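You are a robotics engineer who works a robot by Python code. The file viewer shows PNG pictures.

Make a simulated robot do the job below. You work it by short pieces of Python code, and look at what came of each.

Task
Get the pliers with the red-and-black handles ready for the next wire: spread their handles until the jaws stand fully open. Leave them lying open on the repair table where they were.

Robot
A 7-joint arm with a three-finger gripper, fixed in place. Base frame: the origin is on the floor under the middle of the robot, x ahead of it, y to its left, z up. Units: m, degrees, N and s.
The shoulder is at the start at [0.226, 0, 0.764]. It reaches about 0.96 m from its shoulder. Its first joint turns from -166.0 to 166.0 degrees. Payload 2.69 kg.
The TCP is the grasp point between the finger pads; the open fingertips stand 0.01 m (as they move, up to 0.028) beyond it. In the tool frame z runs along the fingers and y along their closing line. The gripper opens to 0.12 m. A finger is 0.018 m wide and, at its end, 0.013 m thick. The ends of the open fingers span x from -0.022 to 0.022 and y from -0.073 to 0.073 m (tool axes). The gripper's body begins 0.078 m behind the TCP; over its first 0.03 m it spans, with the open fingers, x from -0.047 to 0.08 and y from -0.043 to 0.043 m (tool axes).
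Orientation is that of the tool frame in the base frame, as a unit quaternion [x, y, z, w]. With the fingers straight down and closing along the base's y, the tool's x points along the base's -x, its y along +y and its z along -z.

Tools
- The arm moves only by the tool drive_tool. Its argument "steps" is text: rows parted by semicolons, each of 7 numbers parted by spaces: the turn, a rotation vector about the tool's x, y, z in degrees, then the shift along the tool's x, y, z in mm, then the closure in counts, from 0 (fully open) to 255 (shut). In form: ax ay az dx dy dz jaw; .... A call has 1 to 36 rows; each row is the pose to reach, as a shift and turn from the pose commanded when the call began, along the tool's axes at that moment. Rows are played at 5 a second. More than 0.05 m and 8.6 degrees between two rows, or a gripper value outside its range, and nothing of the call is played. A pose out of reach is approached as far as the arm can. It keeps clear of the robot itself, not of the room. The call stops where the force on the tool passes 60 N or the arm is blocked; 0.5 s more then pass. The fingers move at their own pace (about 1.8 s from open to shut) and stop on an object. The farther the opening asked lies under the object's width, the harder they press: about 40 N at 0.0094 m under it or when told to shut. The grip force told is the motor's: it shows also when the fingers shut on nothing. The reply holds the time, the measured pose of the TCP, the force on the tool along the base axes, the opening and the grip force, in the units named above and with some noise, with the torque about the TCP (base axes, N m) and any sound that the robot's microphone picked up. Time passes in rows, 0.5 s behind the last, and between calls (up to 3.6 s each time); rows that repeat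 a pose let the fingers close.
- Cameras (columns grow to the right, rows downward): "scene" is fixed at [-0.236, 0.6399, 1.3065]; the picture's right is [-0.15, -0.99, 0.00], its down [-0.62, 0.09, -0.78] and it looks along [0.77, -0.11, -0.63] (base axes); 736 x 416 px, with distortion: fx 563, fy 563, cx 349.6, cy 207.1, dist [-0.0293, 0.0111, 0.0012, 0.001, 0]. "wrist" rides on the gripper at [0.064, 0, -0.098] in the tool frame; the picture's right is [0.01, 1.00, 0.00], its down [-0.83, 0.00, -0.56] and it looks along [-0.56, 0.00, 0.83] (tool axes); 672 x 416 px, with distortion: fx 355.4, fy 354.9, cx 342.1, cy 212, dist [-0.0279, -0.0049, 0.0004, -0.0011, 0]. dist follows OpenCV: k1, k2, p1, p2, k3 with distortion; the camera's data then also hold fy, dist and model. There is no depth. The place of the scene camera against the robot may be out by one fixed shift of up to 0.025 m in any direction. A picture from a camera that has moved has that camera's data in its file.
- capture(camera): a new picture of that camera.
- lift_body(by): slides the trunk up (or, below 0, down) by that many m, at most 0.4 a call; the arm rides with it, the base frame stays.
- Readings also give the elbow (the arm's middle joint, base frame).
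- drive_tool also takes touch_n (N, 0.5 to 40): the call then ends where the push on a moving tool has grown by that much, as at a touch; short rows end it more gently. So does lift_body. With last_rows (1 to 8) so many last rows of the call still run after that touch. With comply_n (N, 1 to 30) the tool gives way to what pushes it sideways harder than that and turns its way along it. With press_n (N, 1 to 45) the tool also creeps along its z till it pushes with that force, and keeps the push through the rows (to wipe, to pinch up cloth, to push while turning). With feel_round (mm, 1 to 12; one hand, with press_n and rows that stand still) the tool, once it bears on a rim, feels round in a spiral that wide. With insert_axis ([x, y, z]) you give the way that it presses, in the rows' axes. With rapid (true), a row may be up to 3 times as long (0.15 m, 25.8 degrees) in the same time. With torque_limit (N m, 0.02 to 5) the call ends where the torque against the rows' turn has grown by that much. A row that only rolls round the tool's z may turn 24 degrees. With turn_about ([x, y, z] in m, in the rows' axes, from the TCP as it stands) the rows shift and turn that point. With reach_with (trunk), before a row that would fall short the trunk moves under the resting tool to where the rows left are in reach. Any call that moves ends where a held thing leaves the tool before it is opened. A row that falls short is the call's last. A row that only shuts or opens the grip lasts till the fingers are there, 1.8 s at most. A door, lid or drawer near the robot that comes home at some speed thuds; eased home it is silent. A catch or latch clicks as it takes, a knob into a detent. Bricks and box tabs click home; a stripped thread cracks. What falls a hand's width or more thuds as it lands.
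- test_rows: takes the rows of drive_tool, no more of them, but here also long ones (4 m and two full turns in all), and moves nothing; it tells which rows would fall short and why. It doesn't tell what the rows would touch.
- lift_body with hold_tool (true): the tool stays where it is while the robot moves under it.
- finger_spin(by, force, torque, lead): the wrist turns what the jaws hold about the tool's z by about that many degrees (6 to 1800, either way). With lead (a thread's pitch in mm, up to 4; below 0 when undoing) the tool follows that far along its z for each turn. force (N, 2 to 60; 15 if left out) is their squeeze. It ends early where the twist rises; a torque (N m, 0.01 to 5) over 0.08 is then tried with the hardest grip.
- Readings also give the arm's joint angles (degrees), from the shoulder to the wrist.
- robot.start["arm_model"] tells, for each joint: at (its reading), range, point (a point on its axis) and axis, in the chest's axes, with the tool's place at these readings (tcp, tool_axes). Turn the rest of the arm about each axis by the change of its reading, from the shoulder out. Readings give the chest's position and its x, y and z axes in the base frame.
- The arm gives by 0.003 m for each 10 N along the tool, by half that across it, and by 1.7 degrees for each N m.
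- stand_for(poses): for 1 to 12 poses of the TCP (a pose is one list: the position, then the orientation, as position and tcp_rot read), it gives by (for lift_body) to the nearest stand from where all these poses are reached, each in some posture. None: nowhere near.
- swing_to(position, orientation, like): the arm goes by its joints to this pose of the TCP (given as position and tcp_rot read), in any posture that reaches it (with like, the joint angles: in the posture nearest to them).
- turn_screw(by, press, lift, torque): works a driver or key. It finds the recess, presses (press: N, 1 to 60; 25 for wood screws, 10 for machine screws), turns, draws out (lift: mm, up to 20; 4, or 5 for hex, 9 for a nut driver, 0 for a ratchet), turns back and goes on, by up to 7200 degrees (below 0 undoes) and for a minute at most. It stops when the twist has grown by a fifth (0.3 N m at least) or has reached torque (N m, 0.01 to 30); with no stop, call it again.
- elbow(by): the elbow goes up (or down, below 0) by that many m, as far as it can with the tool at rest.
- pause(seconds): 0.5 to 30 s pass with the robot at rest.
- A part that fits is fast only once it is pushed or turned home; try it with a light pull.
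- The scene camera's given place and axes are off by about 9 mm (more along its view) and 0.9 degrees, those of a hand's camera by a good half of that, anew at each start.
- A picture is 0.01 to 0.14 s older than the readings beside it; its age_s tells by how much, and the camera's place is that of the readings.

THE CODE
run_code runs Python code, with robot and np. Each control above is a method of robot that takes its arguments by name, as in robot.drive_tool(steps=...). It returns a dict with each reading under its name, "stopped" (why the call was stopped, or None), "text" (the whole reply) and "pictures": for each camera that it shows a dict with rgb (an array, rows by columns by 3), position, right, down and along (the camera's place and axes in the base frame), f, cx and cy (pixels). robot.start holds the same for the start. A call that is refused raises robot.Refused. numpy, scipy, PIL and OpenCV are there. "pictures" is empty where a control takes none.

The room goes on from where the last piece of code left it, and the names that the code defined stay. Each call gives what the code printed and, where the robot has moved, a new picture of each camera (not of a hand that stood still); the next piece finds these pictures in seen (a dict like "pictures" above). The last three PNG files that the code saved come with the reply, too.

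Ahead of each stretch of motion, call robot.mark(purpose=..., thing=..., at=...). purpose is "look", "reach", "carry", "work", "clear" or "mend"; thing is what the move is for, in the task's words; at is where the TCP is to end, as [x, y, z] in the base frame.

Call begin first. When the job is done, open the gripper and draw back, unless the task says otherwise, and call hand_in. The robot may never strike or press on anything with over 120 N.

Request:
begin()

```text
The code runs in /workdir/runs/start0.
clock: 0.0
position: [0.2645, 0.3289, 0.9225]
tcp_rot: [0.0, 1.0, 0.0, 0.0]
contact_force: [0.5, -0.3, 0.3]
wrist_torque: [0.0, 0.02, 0.02]
width: 0.1201
finger_force: 0.1
joint angles: [-16.8, 123.8, -49.8, 100.6, -44.6, 115.1, -39.3]
elbow: [0.4943, 0.1101, 0.9835]
trunk travel left (down, up): [-0.341, 0.272]
chest position: [0.1262, -0.0001, 0.765]
chest axes: [[1.0, 0.0004, 0.0], [-0.0004, 1.0, 0.0], [0.0, 0.0, 1.0]]
at 0 s; pictures: scene, wrist
```

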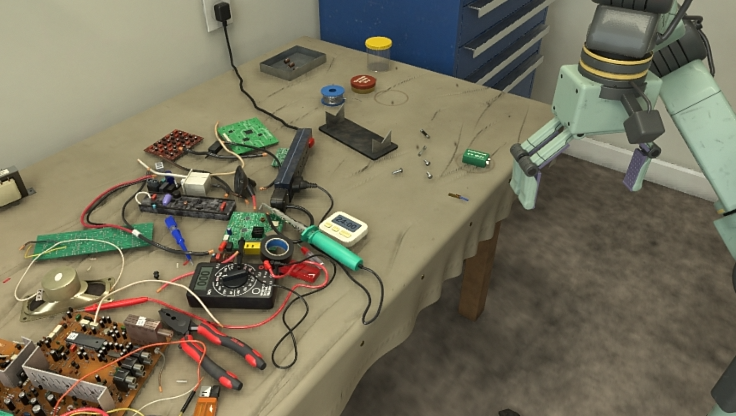

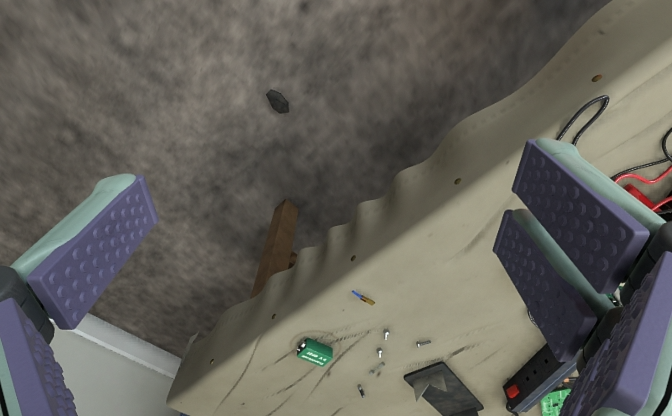

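```python
import cv2
from PIL import Image
s=robot.start
print(s.keys())
for k,v in s['pictures'].items():
    print(k,{a:b for a,b in v.items() if a!='rgb'})
print(s['arm_model'])
im=s['pictures']['scene']['rgb']
Image.fromarray(im[270:416,120:320]).resize((1200,876),Image.BICUBIC).save('a.png')
Image.fromarray(im).resize((1472,832),Image.BICUBIC).save('b.png')
Image.fromarray(s['pictures']['wrist']['rgb']).resize((1344,832),Image.BICUBIC).save('c.png')
```

```text
dict_keys(['stopped', 'text', 'clock', 'position', 'tcp_rot', 'contact_force', 'wrist_torque', 'width', 'finger_force', 'joint angles', 'elbow', 'trunk travel left (down, up)', 'chest position', 'chest axes', 'pictures', 'arm_model'])
scene {'position': array([-0.236 ,  0.6399,  1.3065]), 'right': array([-0.1471, -0.9891,  0.    ]), 'down': array([-0.6241,  0.0928, -0.7758]), 'along': array([ 0.7674, -0.1141, -0.631 ]), 'f': 563.0, 'cx': 349.6, 'cy': 207.1, 'fy': 563.0, 'dist': array([-0.0293,  0.0111,  0.0012,  0.001 ,  0.    ]), 'model': 'radial', 'age_s': 0.057}
wrist {'position': array([0.2006, 0.3267, 1.021 ]), 'right': array([-3.2e-03,  1.0e+00,  3.0e-04]), 'down': array([0.8312, 0.0025, 0.5561]), 'along': array([ 0.5561,  0.002 , -0.8312]), 'f': 355.4, 'cx': 342.1, 'cy': 212.0, 'fy': 354.9, 'dist': array([-0.0279, -0.0049,  0.0004, -0.0011,  0.    ]), 'model': 'radial', 'age_s': 0.051}
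{'at': [-16.78, 123.76, -49.84, 100.57, -44.62, 115.13, -39.35], 'range': [[-164.0, 164.0], [-66.0, 124.0], [-147.0, 147.0], [2.0, 147.0], [-164.0, 164.0], [-115.0, 115.0], [-172.0, 172.0]], 'point': [[0.1, 0.0, 0.1], [0.1, 0.0, 0.0], [0.186, 0.0259, 0.06], [0.3667, 0.1085, 0.219], [0.31, 0.187, 0.2907], [0.1386, 0.3274, 0.3947], [0.1386, 0.3275, 0.3247]], 'axis': [[0.0, 0.0, -1.0], [0.2886, -0.9574, 0.0], [0.796, 0.24, 0.5557], [-0.2205, -0.74, 0.6354], [-0.7002, 0.5736, 0.4251], [-0.6339, -0.7734, -0.0005], [-0.0001, 0.0007, -1.0]], 'slides': [False, False, False, False, False, False, False], 'tcp': [0.1385, 0.3276, 0.1593], 'tool_axes': [[-1.0, -0.0001, 0.0001], [-0.0001, 1.0, 0.0007], [-0.0001, 0.0007, -1.0]]}
at 0 s; pictures: a.png, b.png, c.png
```

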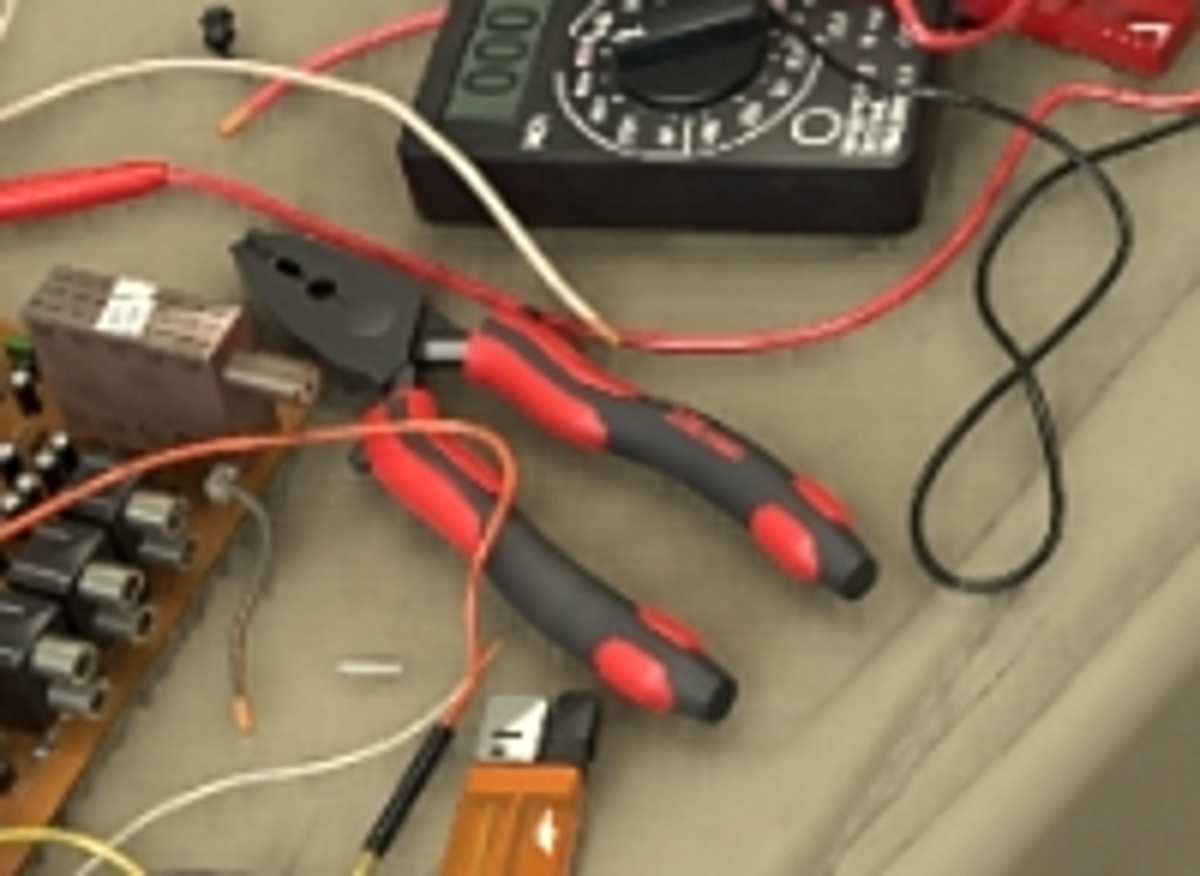

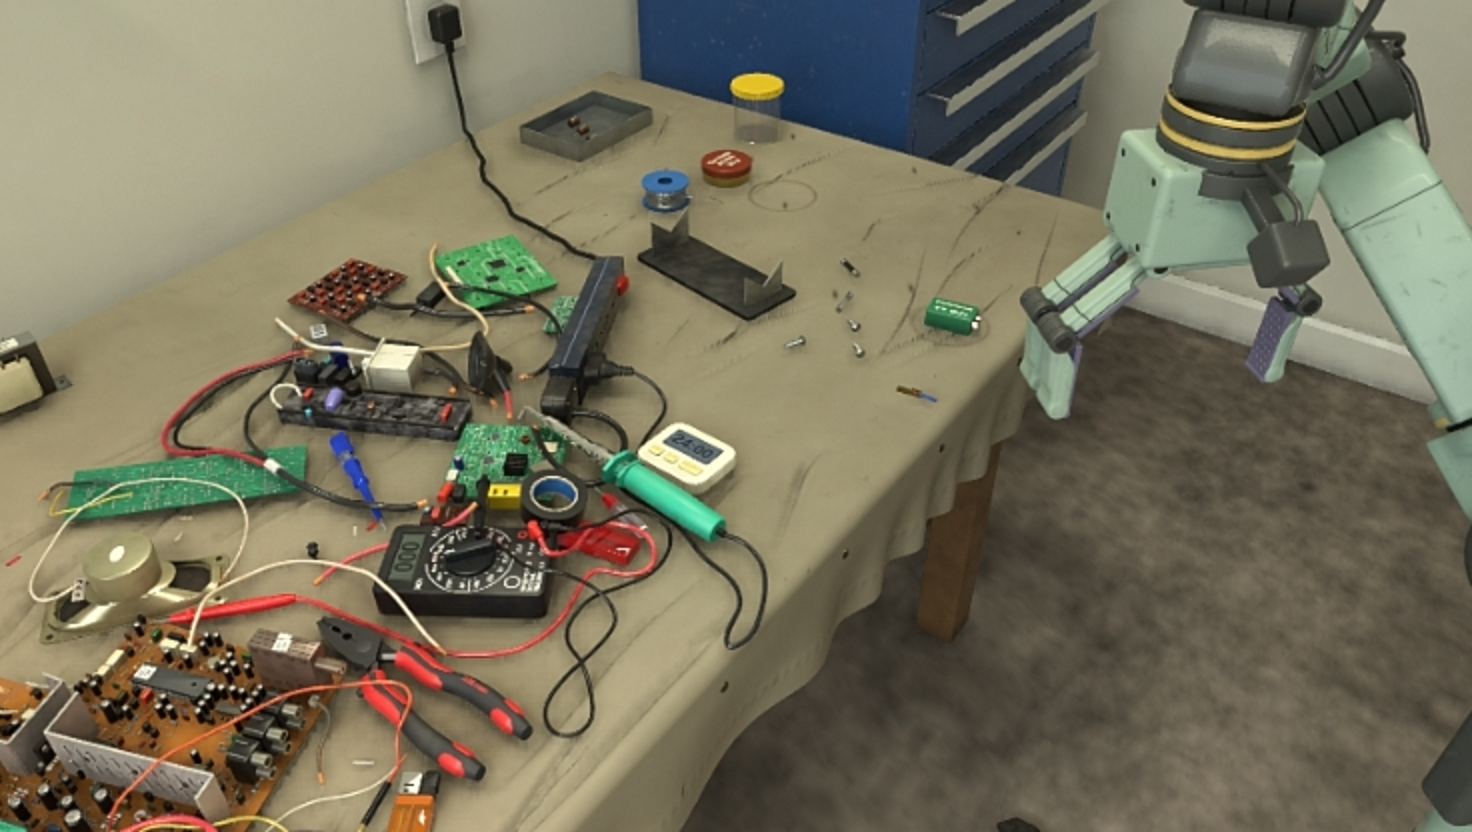

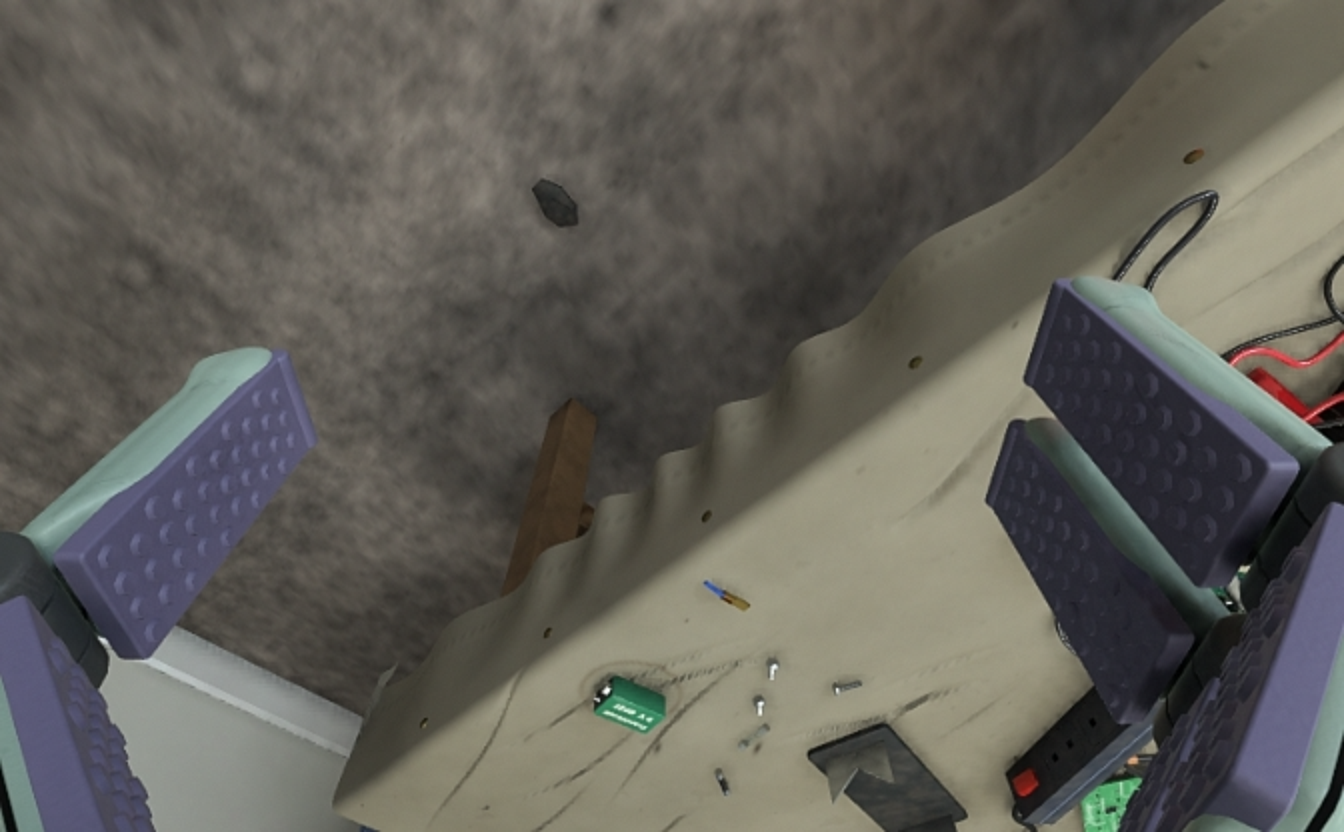

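```python
from scipy.spatial.transform import Rotation as R
def ray(c,u,v):
    K=np.array([[c['f'],0,c['cx']],[0,c.get('fy',c['f']),c['cy']],[0,0,1]])
    p=cv2.undistortPoints(np.array([[[u,v]]],float),K,np.array(c['dist']))[0,0]
    d=p[0]*np.array(c['right'])+p[1]*np.array(c['down'])+np.array(c['along'])
    return np.array(c['position']),d/np.linalg.norm(d)
def onz(c,u,v,z):
    o,d=ray(c,u,v); return o+d*(z-o[2])/d[2]
def proj(c,P):
    P=np.atleast_2d(P)-np.array(c['position'])
    X=np.stack([P@c['right'],P@c['down'],P@c['along']],1)
    K=np.array([[c['f'],0,c['cx']],[0,c.get('fy',c['f']),c['cy']],[0,0,1]])
    return cv2.projectPoints(X,np.zeros(3),np.zeros(3),K,np.array(c['dist']))[0][:,0]
def tri(rays):
    A=np.zeros((3,3));b=np.zeros(3)
    for o,d in rays:
        M=np.eye(3)-np.outer(d,d);A+=M;b+=M@o
    p=np.linalg.solve(A,b)
    return p,[np.linalg.norm(np.cross(p-o,d)) for o,d in rays]
S0=s['pictures']['scene'];W0=s['pictures']['wrist']
pairs=[((795,343),(846,686)),((857,350),(773,669)),((853,325),(760,705)),((849,267),(722,781)),((936,401),(705,583)),((897,388),(748,606)),((724,687),(1193,157)),((846,553),(915,362)),((941,448),(706,516)),((735,647),(1213,193))]
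np.set_printoptions(precision=4,suppress=True)
for a,b in pairs:
    print(tri([ray(S0,a[0]/2-.25,a[1]/2-.25),ray(W0,b[0]/2-.25,b[1]/2-.25)]))
```

```text
(array([0.5836, 0.4319, 0.7252]), [np.float64(0.01493489595461057), np.float64(0.014934895954610509)])
(array([0.5575, 0.382 , 0.7312]), [np.float64(0.015366619130866496), np.float64(0.01536661913086649)])
(array([0.5896, 0.3766, 0.7351]), [np.float64(0.014706636777604289), np.float64(0.014706636777604469)])
(array([0.676 , 0.3566, 0.7394]), [np.float64(0.012282170763685289), np.float64(0.012282170763685122)])
(array([0.4831, 0.336 , 0.7282]), [np.float64(0.017396798508638713), np.float64(0.017396798508638848)])
(array([0.5048, 0.3623, 0.7271]), [np.float64(0.016067395988859083), np.float64(0.016067395988858788)])
(array([0.2632, 0.5593, 0.6679]), [np.float64(0.0189124236834896), np.float64(0.01891242368348961)])
(array([0.3698, 0.4435, 0.6764]), [np.float64(0.018650788184270153), np.float64(0.01865078818427017)])
(array([0.466 , 0.3348, 0.6903]), [np.float64(0.018430097154245), np.float64(0.01843009715424487)])
(array([0.2703, 0.5503, 0.7022]), [np.float64(0.01906978330284915), np.float64(0.0190697833028491)])
at 0 s; pictures: none, as the robot has not moved
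```

```python
def crop(c,box,k,name,pts=None):
    x0,y0,x1,y1=box
    im=np.array(Image.fromarray(c['rgb'][y0:y1,x0:x1]).resize(((x1-x0)*k,(y1-y0)*k),Image.BICUBIC))
    if pts is not None:
        for u,v in pts:
            cv2.circle(im,(int(round((u-x0+.5)*k-.5)),int(round((v-y0+.5)*k-.5))),3,(255,255,0),-1)
    Image.fromarray(im).save(name)
P=np.array(s['position']);Rm=R.from_quat(s['tcp_rot']).as_matrix()
tips=np.array([[.009,-.06,.01],[-.009,-.06,.01],[.022,.06,.01],[.004,.06,.01],[-.004,.06,.01],[-.022,.06,.01]])
T=P+tips@Rm.T
print(proj(S0,T),proj(W0,T))
crop(S0,(490,100,680,230),6,'a.png',proj(S0,T))
crop(W0,(0,0,672,416),2,'b.png',proj(W0,T))
```

```text
[[596.8655 177.449 ]
 [589.7188 168.8076]
 [504.7745 192.9716]
 [499.2647 183.6732]
 [496.8884 179.6647]
 [491.6972 170.9112]] [[172.1192 168.6106]
 [184.7671 212.334 ]
 [533.7526 133.7725]
 [518.6242 182.4608]
 [512.5645 201.7433]
 [500.2212 240.6651]]
at 0 s; pictures: a.png, b.png
```

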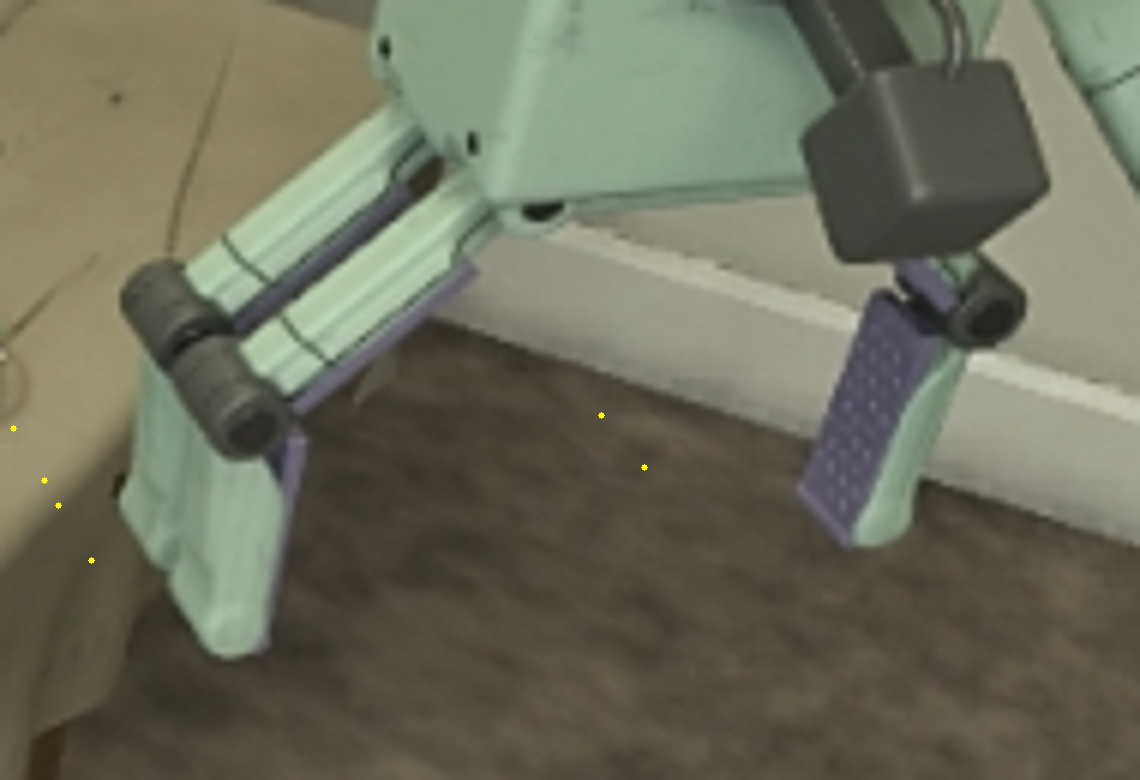

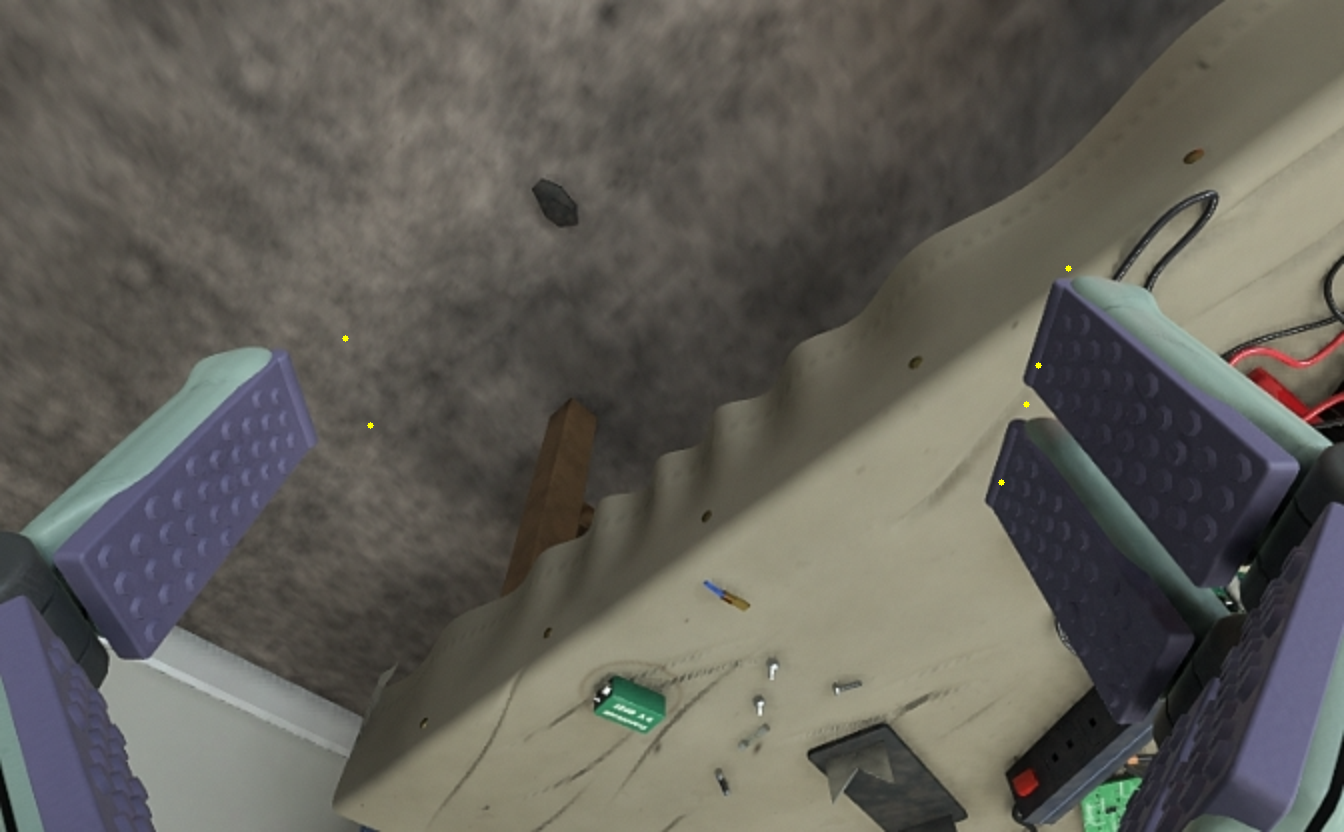

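```python
from scipy.optimize import least_squares
def adjS(c,p):
    c=dict(c);Q=R.from_rotvec(p[3:6]).as_matrix()
    c['position']=np.array(c['position'])+p[:3]
    for k in('right','down','along'):c[k]=Q@np.array(c[k])
    return c
def adjW(c,p):
    c=dict(c);B=np.stack([c['right'],c['down'],c['along']],1)
    c['position']=np.array(c['position'])+B@p[:3]
    B2=B@R.from_rotvec(p[3:6]).as_matrix()
    c['right'],c['down'],c['along']=B2.T
    return c
h=lambda a,k=2,o=(0,0):(np.array(a,float)+.5)/k-.5+np.array(o)
wt=h([(288,351),(318,440),(1056,281),(1025,381),(1010,422),(986,501)])
st=h([(847,546),(798,492),(268,645)],6,(490,100))
def res(x):
    S=adjS(S0,x[:6]);W=adjW(W0,x[6:12]);z=x[12];X=x[13:].reshape(-1,3)
    r=[x[:3]/.016,x[3:6]/.012,x[6:9]/.004,x[9:12]/.007]
    r+=[(proj(W,T)-wt).ravel()/2,(proj(S,T[:3])-st).ravel()/1.5]
    r+=[(proj(S,X)-h([p[0] for p in pairs])).ravel()/.7,(proj(W,X)-h([p[1] for p in pairs])).ravel()/.7]
    r+=[(X[[0,1,2,3,4,5,9],2]-z-.002)/.002]
    return np.concatenate(r)
X0=np.array([tri([ray(S0,*h(a)),ray(W0,*h(b))])[0] for a,b in pairs])
f=least_squares(res,np.r_[np.zeros(12),.72,X0.ravel()],x_scale=.01)
print(f.cost,f.x[:13],f.x[13:].reshape(-1,3)); print(f.fun)
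cov=np.linalg.inv(f.jac.T@f.jac);print(np.sqrt(np.diag(cov))[:13])
pS,pW,zt=f.x[:6],f.x[6:12],f.x[12]
S=adjS(S0,pS)
for n,p in dict(tip=(240,245),piv=(372,320),h1=(860,575),h2=(718,695)).items():
    print(n,onz(S,*h(p,6,(120,270)),zt+.012))
```

```text
8.3929338109216 [ 0.0256  0.0185 -0.0071  0.0062 -0.015   0.0044  0.0053 -0.003   0.0069
  0.0007  0.0037 -0.004   0.697 ] [[0.6358 0.4513 0.6987]
 [0.6158 0.3973 0.6991]
 [0.6565 0.3909 0.6994]
 [0.7611 0.3678 0.6986]
 [0.5315 0.348  0.6986]
 [0.5533 0.3765 0.6985]
 [0.2777 0.5762 0.6672]
 [0.3898 0.4616 0.6688]
 [0.5034 0.3486 0.6677]
 [0.2854 0.5681 0.6998]]
[ 1.602   1.1548 -0.4452  0.5158 -1.2479  0.3695  1.3312 -0.7445  1.7342
  0.0954  0.5333 -0.5655  0.153  -0.2858  0.2949  0.3169 -0.1472 -0.3603
 -0.3019  0.1804  0.3048 -0.0281 -0.0574  0.3628 -0.5044  0.1319 -0.4521
  0.0956  0.7964  0.2986  0.1318  0.0309 -0.1092 -0.1903 -0.263  -0.2261
  0.1893  0.4188  0.0068 -0.6486  0.3163  0.2221  0.1785  0.242   0.163
  0.257  -0.0761 -0.1542 -0.4793 -0.3312  0.0971  0.0768 -0.0671 -0.1685
 -0.1805 -0.2594  0.1189  0.3879  0.0497 -0.3943  0.2081  0.2522  0.1003
  0.1862  0.0921  0.1985 -0.0423 -0.1194 -0.2881 -0.3323 -0.1378  0.0762
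  0.2251 -0.1822 -0.182  -0.2266  0.4273]
[0.0077 0.0059 0.0073 0.0058 0.0055 0.0053 0.0009 0.0007 0.0006 0.0053
 0.0061 0.0037 0.0057]
tip [0.3421 0.8493 0.709 ]
piv [0.315 0.817 0.709]
h1 [0.2301 0.7096 0.709 ]
h2 [0.2052 0.7388 0.709 ]
at 0 s; pictures: none, as the robot has not moved
```

```python
def top(c,z,ctr,half,name,N=1000,ang=0,pts=None,grid=.02):
    # picture up = direction ang (deg from base x); right = ang-90
    a=np.radians(ang);up=np.array([np.cos(a),np.sin(a)]);rt=np.array([np.sin(a),-np.cos(a)])
    g=(np.arange(N)-N/2)/N*2*half
    U,V=np.meshgrid(g,-g)
    XY=np.array(ctr)+U[...,None]*rt+V[...,None]*up
    Pp=np.concatenate([XY,np.full((N,N,1),z)],2).reshape(-1,3)-c['position']
    x=Pp@c['right']/(Pp@c['along']);y=Pp@c['down']/(Pp@c['along'])
    k1,k2,p1,p2,_=c['dist'];r2=x*x+y*y;q=1+k1*r2+k2*r2*r2
    xd=x*q+2*p1*x*y+p2*(r2+2*x*x);yd=y*q+p1*(r2+2*y*y)+2*p2*x*y
    u=(xd*c['f']+c['cx']).reshape(N,N).astype('f4');v=(yd*c['fy']+c['cy']).reshape(N,N).astype('f4')
    im=cv2.remap(np.ascontiguousarray(c['rgb']),u,v,cv2.INTER_CUBIC)
    ov=im.copy()
    for t in np.arange(-int(half/grid),int(half/grid)+1)*grid:
        i=int(round(N/2+t/half*N/2))
        cv2.line(ov,(i,0),(i,N),(0,255,255),1);cv2.line(ov,(0,i),(N,i),(0,255,255),1)
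    im=cv2.addWeighted(im,.75,ov,.25,0)
    for t in np.arange(-int(half/grid),int(half/grid)+1)*grid:
        i=int(round(N/2+t/half*N/2))
        cv2.putText(im,'%d'%round(t*1000),(i+2,12),0,.4,(255,255,0));cv2.putText(im,'%d'%round(-t*1000),(2,i-2),0,.4,(255,255,0))
    if pts is not None:
        for p in pts:
            d=np.array(p[:2])-ctr
            cv2.circle(im,(int(N/2+d@rt/half*N/2),int(N/2-d@up/half*N/2)),3,(255,255,0),-1)
    Image.fromarray(im).save(name)
top(S,.707,np.array([.27,.775]),.14,'a.png',ang=44)
def Rdown(xdir_deg,tilt=0):
    a=np.radians(xdir_deg);x=np.array([np.cos(a),np.sin(a),0]);z=np.array([0,0,-1.]);y=np.cross(z,x)
    return R.from_matrix(np.stack([x,y,z],1))*R.from_rotvec([0,np.radians(tilt),0])
for a in (224,44,134,314):
    print(a,robot.stand_for(poses=[[.23,.735,z,*Rdown(a).as_quat()] for z in (.73,.85)]))
```

```text
224 {'stopped': None, 'text': 'by: None', 'by': None, 'pictures': {}}
44 {'stopped': None, 'text': 'by: None', 'by': None, 'pictures': {}}
134 {'stopped': None, 'text': 'by: None', 'by': None, 'pictures': {}}
314 {'stopped': None, 'text': 'by: None', 'by': None, 'pictures': {}}
at 0 s; pictures: scene, wrist, a.png
```

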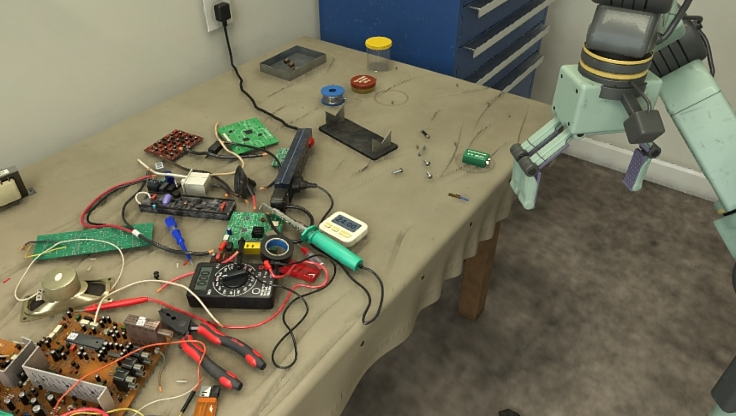

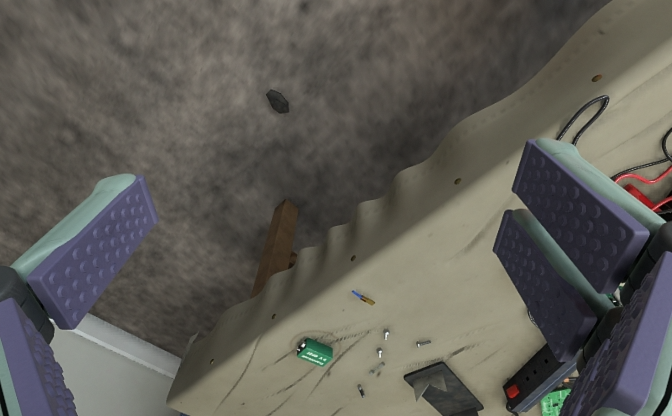

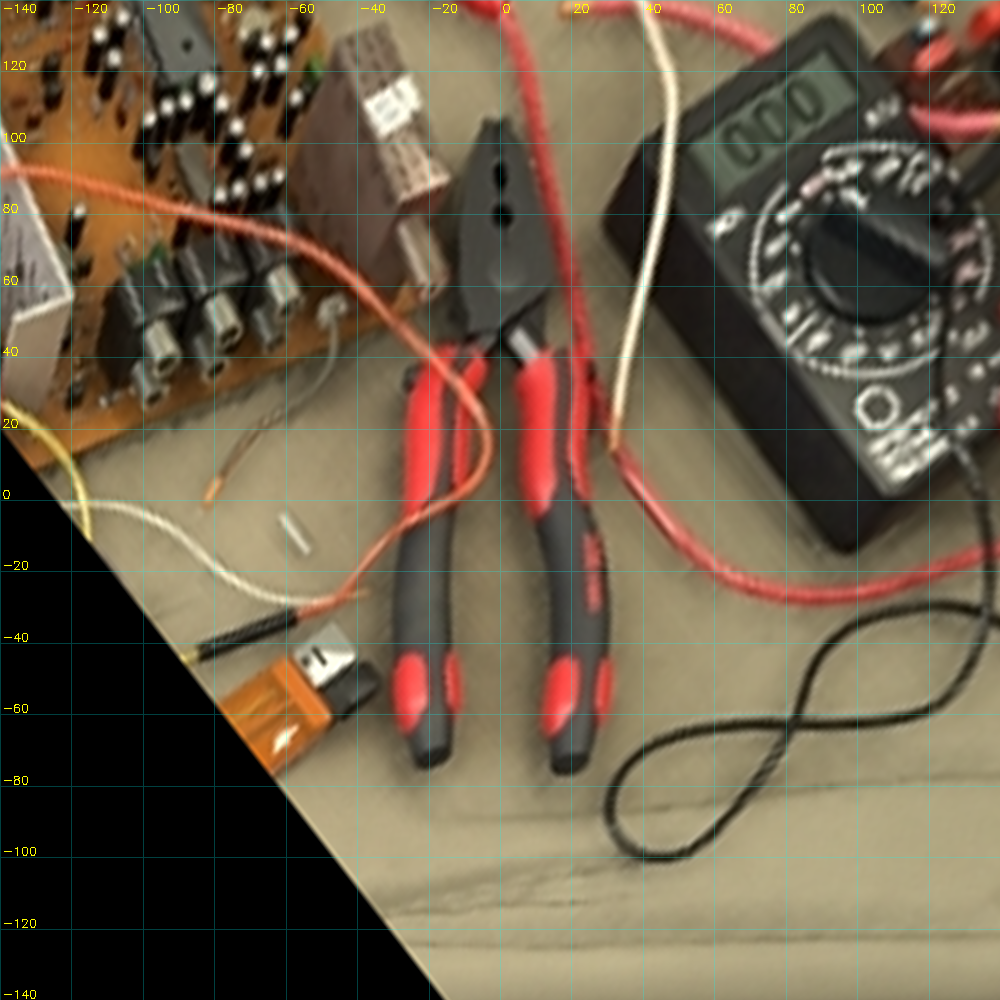

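```python
for tilt in (-6,-8,-10,-12,-15,-20):
    Rt=Rdown(224,tilt);zz=Rt.as_matrix()[:,2]
    tip=np.array([.243,.749,.707])
    tcp=tip-.028*zz
    print(tilt,zz,tcp,np.linalg.norm((tcp-.2354*zz-[.226,0,0])[:2]),robot.stand_for(poses=[[*(tcp-d*zz),*Rt.as_quat()] for d in (-.01,0,.1)])['by'])
am=s['arm_model'];pt=np.array(am['point'])
print(np.linalg.norm(pt[3]-pt[1]),np.linalg.norm(pt[5]-pt[3]))
```

```text
-6 [ 0.0752  0.0726 -0.9945] [0.2409 0.747  0.7348] 0.7298795035925506 None
-8 [ 0.1001  0.0967 -0.9903] [0.2402 0.7463 0.7347] 0.7235957438730679 None
-10 [ 0.1249  0.1206 -0.9848] [0.2395 0.7456 0.7346] 0.7174033296523994 None
-12 [ 0.1496  0.1444 -0.9781] [0.2388 0.745  0.7344] 0.7113103670241794 None
-15 [ 0.1862  0.1798 -0.9659] [0.2378 0.744  0.734 ] 0.7023742367155736 None
-20 [ 0.246   0.2376 -0.9397] [0.2361 0.7423 0.7333] 0.6880821229782037 None
0.3617487249459216 0.36168675673847944
at 0 s; pictures: scene, wrist
```

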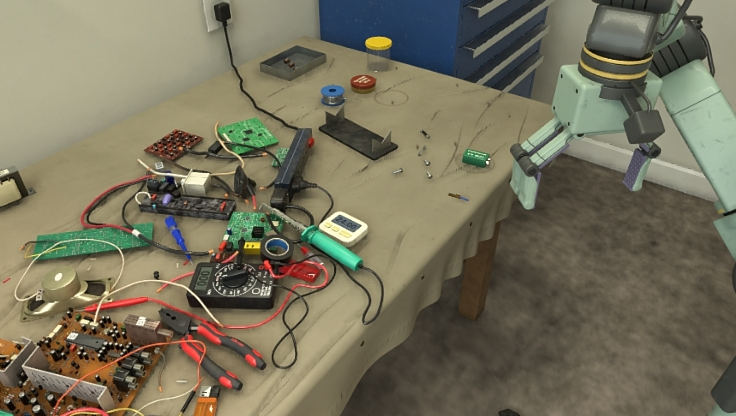

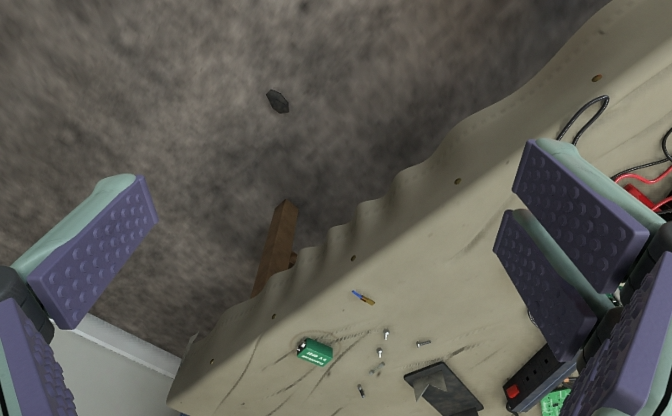

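```python
def row(p0,R0,p,Rr,jaw):
    return np.r_[np.degrees((R0.inv()*Rr).as_rotvec()),R0.inv().apply(np.array(p)-p0)*1000,jaw]
def txt(rows): return '; '.join(' '.join('%.3f'%v for v in r[:6])+' %d'%round(r[6]) for r in rows)
cp=np.array(s['position']);cR=R.from_quat(s['tcp_rot'])
for tilt in (-10,-15,-20,-25,-30,-40):
    Rt=Rdown(224,tilt);zz=Rt.as_matrix()[:,2]
    tcp=tip-.028*zz
    print(tilt,[robot.stand_for(poses=[[*(tcp-d*zz),*Rt.as_quat()]])['by'] for d in (-.01,0,.1)])
    print(robot.test_rows(steps=txt([row(cp,cR,tcp-.1*zz,Rt,0),row(cp,cR,tcp,Rt,0)]))['text'])
```

```text
-10 [None, None, None]
would fall short: row 1, 2 (row 1: the arm would meet the robot's body; short by 0.078 m and 9.0 degrees; the last pose is in reach with the trunk moved by 0.1 m; with reach_with the robot looks for a place from which the rows are in reach)
-15 [None, None, None]
would fall short: row 1, 2 (row 1: the arm would meet the robot's body; short by 0.052 m and 6.0 degrees; the last pose is in reach with the trunk moved by 0.05 m; with reach_with the robot looks for a place from which the rows are in reach)
-20 [None, None, 0.2]
would fall short: row 1 (row 1: the arm would meet the robot's body; short by 0.033 m and 4.0 degrees; another posture of the arm reaches the last pose; with reach_with the robot looks for a place from which the rows are in reach)
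-25 [0.1, 0.1, 0.2]
every row is in reach
-30 [0.1, 0.1, 0.2]
every row is in reach
-40 [0.1, 0.1, 0.2]
every row is in reach
at 0 s; pictures: scene, wrist
```

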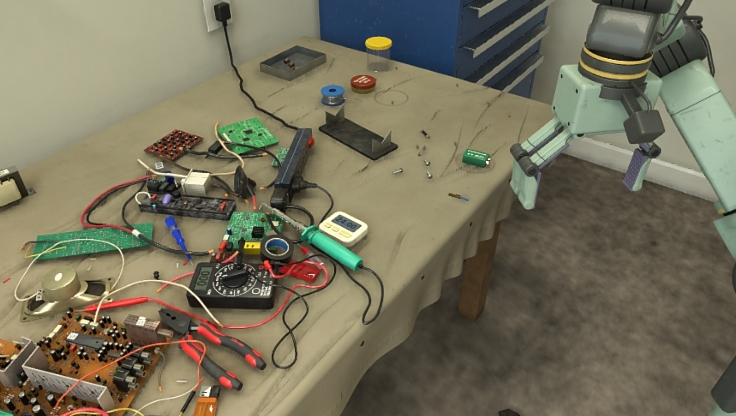

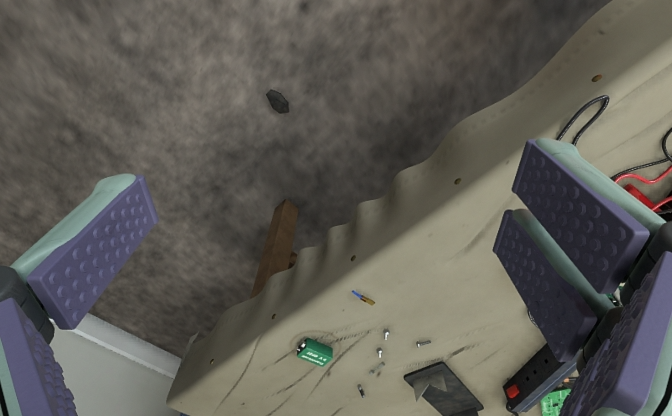

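```python
def Rtool(az,tilt,side):
    a=np.radians(az);ax=np.array([np.cos(a),np.sin(a),0])
    return R.from_rotvec(np.radians(side)*ax)*Rdown(az+180,-tilt)
Rt=Rtool(44,15,3);zz=Rt.as_matrix()[:,2];print(Rt.as_matrix())
hov=tip-(.028+.10)*zz;print(hov)
robot.mark(purpose='reach',thing='pliers with the red-and-black handles',at=[float(v) for v in hov])
r=robot.lift_body(by=.19,hold_tool=True);print(r['text'])
def path(p0,R0,j0,p1,R1,j1,n,ease=True):
    out=[]
    for i in range(1,n+1):
        t=i/n
        if ease:t=t*t*(3-2*t)
        out.append(row(p0,R0,p0+(p1-p0)*t,R0*R.from_rotvec((R0.inv()*R1).as_rotvec()*t),j0+(j1-j0)*t))
    return out
rows=path(cp,cR,0,hov,Rt,110,16)
print(robot.test_rows(steps=txt(rows))['text'])
```

```text
[[-0.7042 -0.6937  0.1511]
 [-0.6612  0.7184  0.2162]
 [-0.2585  0.0523 -0.9646]]
[0.2237 0.7213 0.8305]
clock: 3.4
position: [0.2646, 0.3283, 0.9223]
tcp_rot: [0.0, 1.0, 0.0, 0.0]
contact_force: [0.0, 0.4, 0.0]
wrist_torque: [-0.02, 0.04, -0.02]
width: 0.1201
finger_force: 0.1
joint angles: [-13.0, 110.3, -63.7, 126.2, -58.0, 97.5, -33.8]
elbow: [0.5434, 0.1051, 1.0938]
trunk travel left (down, up): [-0.531, 0.082]
chest position: [0.1259, -0.0021, 0.9511]
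chest axes: [[1.0, 0.0, -0.0001], [0.0, 1.0, 0.0], [0.0001, 0.0, 1.0]]
every row is in reach
at 3 s; pictures: scene, wrist
```

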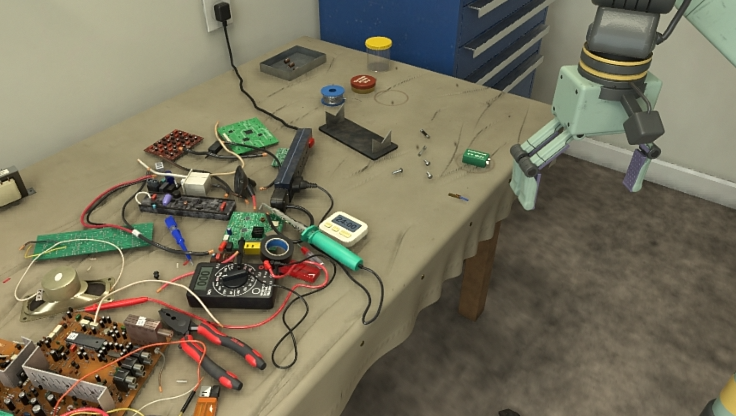

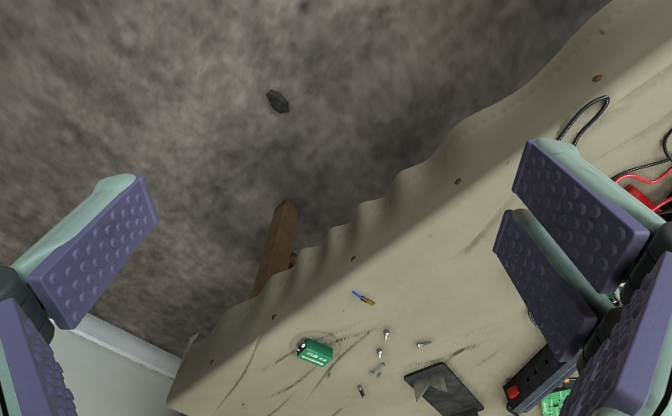

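```python
S1=seen['scene']
r=robot.drive_tool(steps=txt(rows));print(r['text'])
cp,cR,cj=hov.copy(),Rt,110
r1=r
```

```text
clock: 6.9
position: [0.2264, 0.7204, 0.8303]
tcp_rot: [-0.369, 0.92, 0.072, 0.111]
contact_force: [0.7, -0.2, -0.6]
wrist_torque: [0.01, 0.0, 0.03]
width: 0.0682
finger_force: 0.0
joint angles: [-66.9, 101.8, -94.0, 52.0, -91.9, 87.3, -105.1]
elbow: [0.3305, 0.3363, 1.0219]
joints allow a turn about the tool's z of: [280.0, -60.0]
trunk travel left (down, up): [-0.531, 0.082]
chest position: [0.1258, -0.0021, 0.9511]
chest axes: [[1.0, 0.0, 0.0], [0.0, 1.0, 0.0], [0.0, 0.0, 1.0]]
at 7 s; pictures: scene, wrist
```

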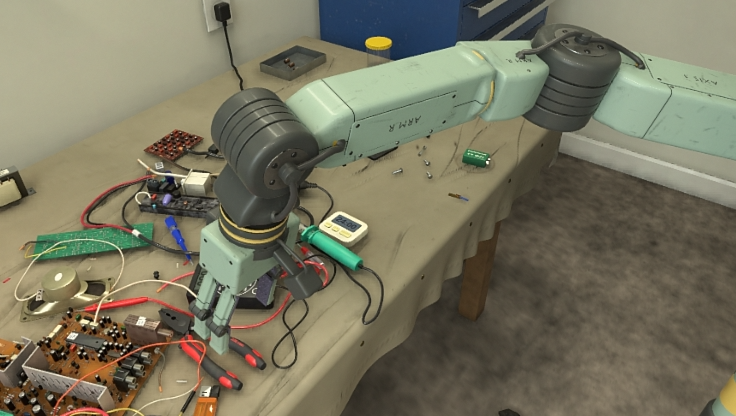

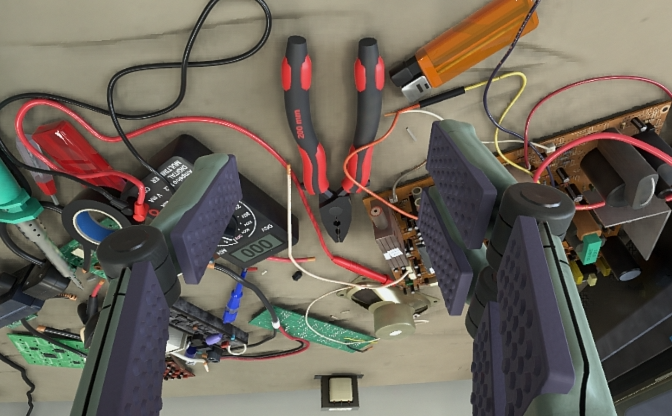

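```python
def avg(cam,n=6):
    L=[robot.capture(camera=cam)['pictures'][cam] for _ in range(n)]
    c=dict(L[-1]);c['rgb']=np.mean([l['rgb'] for l in L],0).round().astype('u1')
    for k in('position','right','down','along'):c[k]=np.mean([l[k] for l in L],0)
    return c
W1=avg('wrist',3);S2=avg('scene',2)
print({a:b for a,b in W1.items() if a!='rgb'},{a:b for a,b in seen['wrist'].items() if a!='rgb'})
crop(W1,(240,10,480,270),4,'a.png')
crop(W1,(0,0,672,416),2,'b.png')
top(adjW(W1,pW),.707,np.array([.27,.775]),.14,'c.png',ang=44)
```

```text
{'position': array([0.1649, 0.6545, 0.9079]), 'right': array([-0.6982,  0.714 ,  0.0512]), 'down': array([0.499 , 0.4342, 0.75  ]), 'along': array([ 0.5134,  0.5492, -0.6594]), 'f': 355.4, 'cx': 342.1, 'cy': 212.0, 'fy': 354.9, 'dist': array([-0.0279, -0.0049,  0.0004, -0.0011,  0.    ]), 'model': 'radial', 'age_s': 0.029} {'position': array([0.1649, 0.6545, 0.9079]), 'right': array([-0.6982,  0.714 ,  0.0512]), 'down': array([0.499 , 0.4342, 0.75  ]), 'along': array([ 0.5134,  0.5492, -0.6594]), 'f': 355.4, 'cx': 342.1, 'cy': 212.0, 'fy': 354.9, 'dist': array([-0.0279, -0.0049,  0.0004, -0.0011,  0.    ]), 'model': 'radial', 'age_s': 0.029}
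at 7 s; pictures: a.png, b.png, c.png
```

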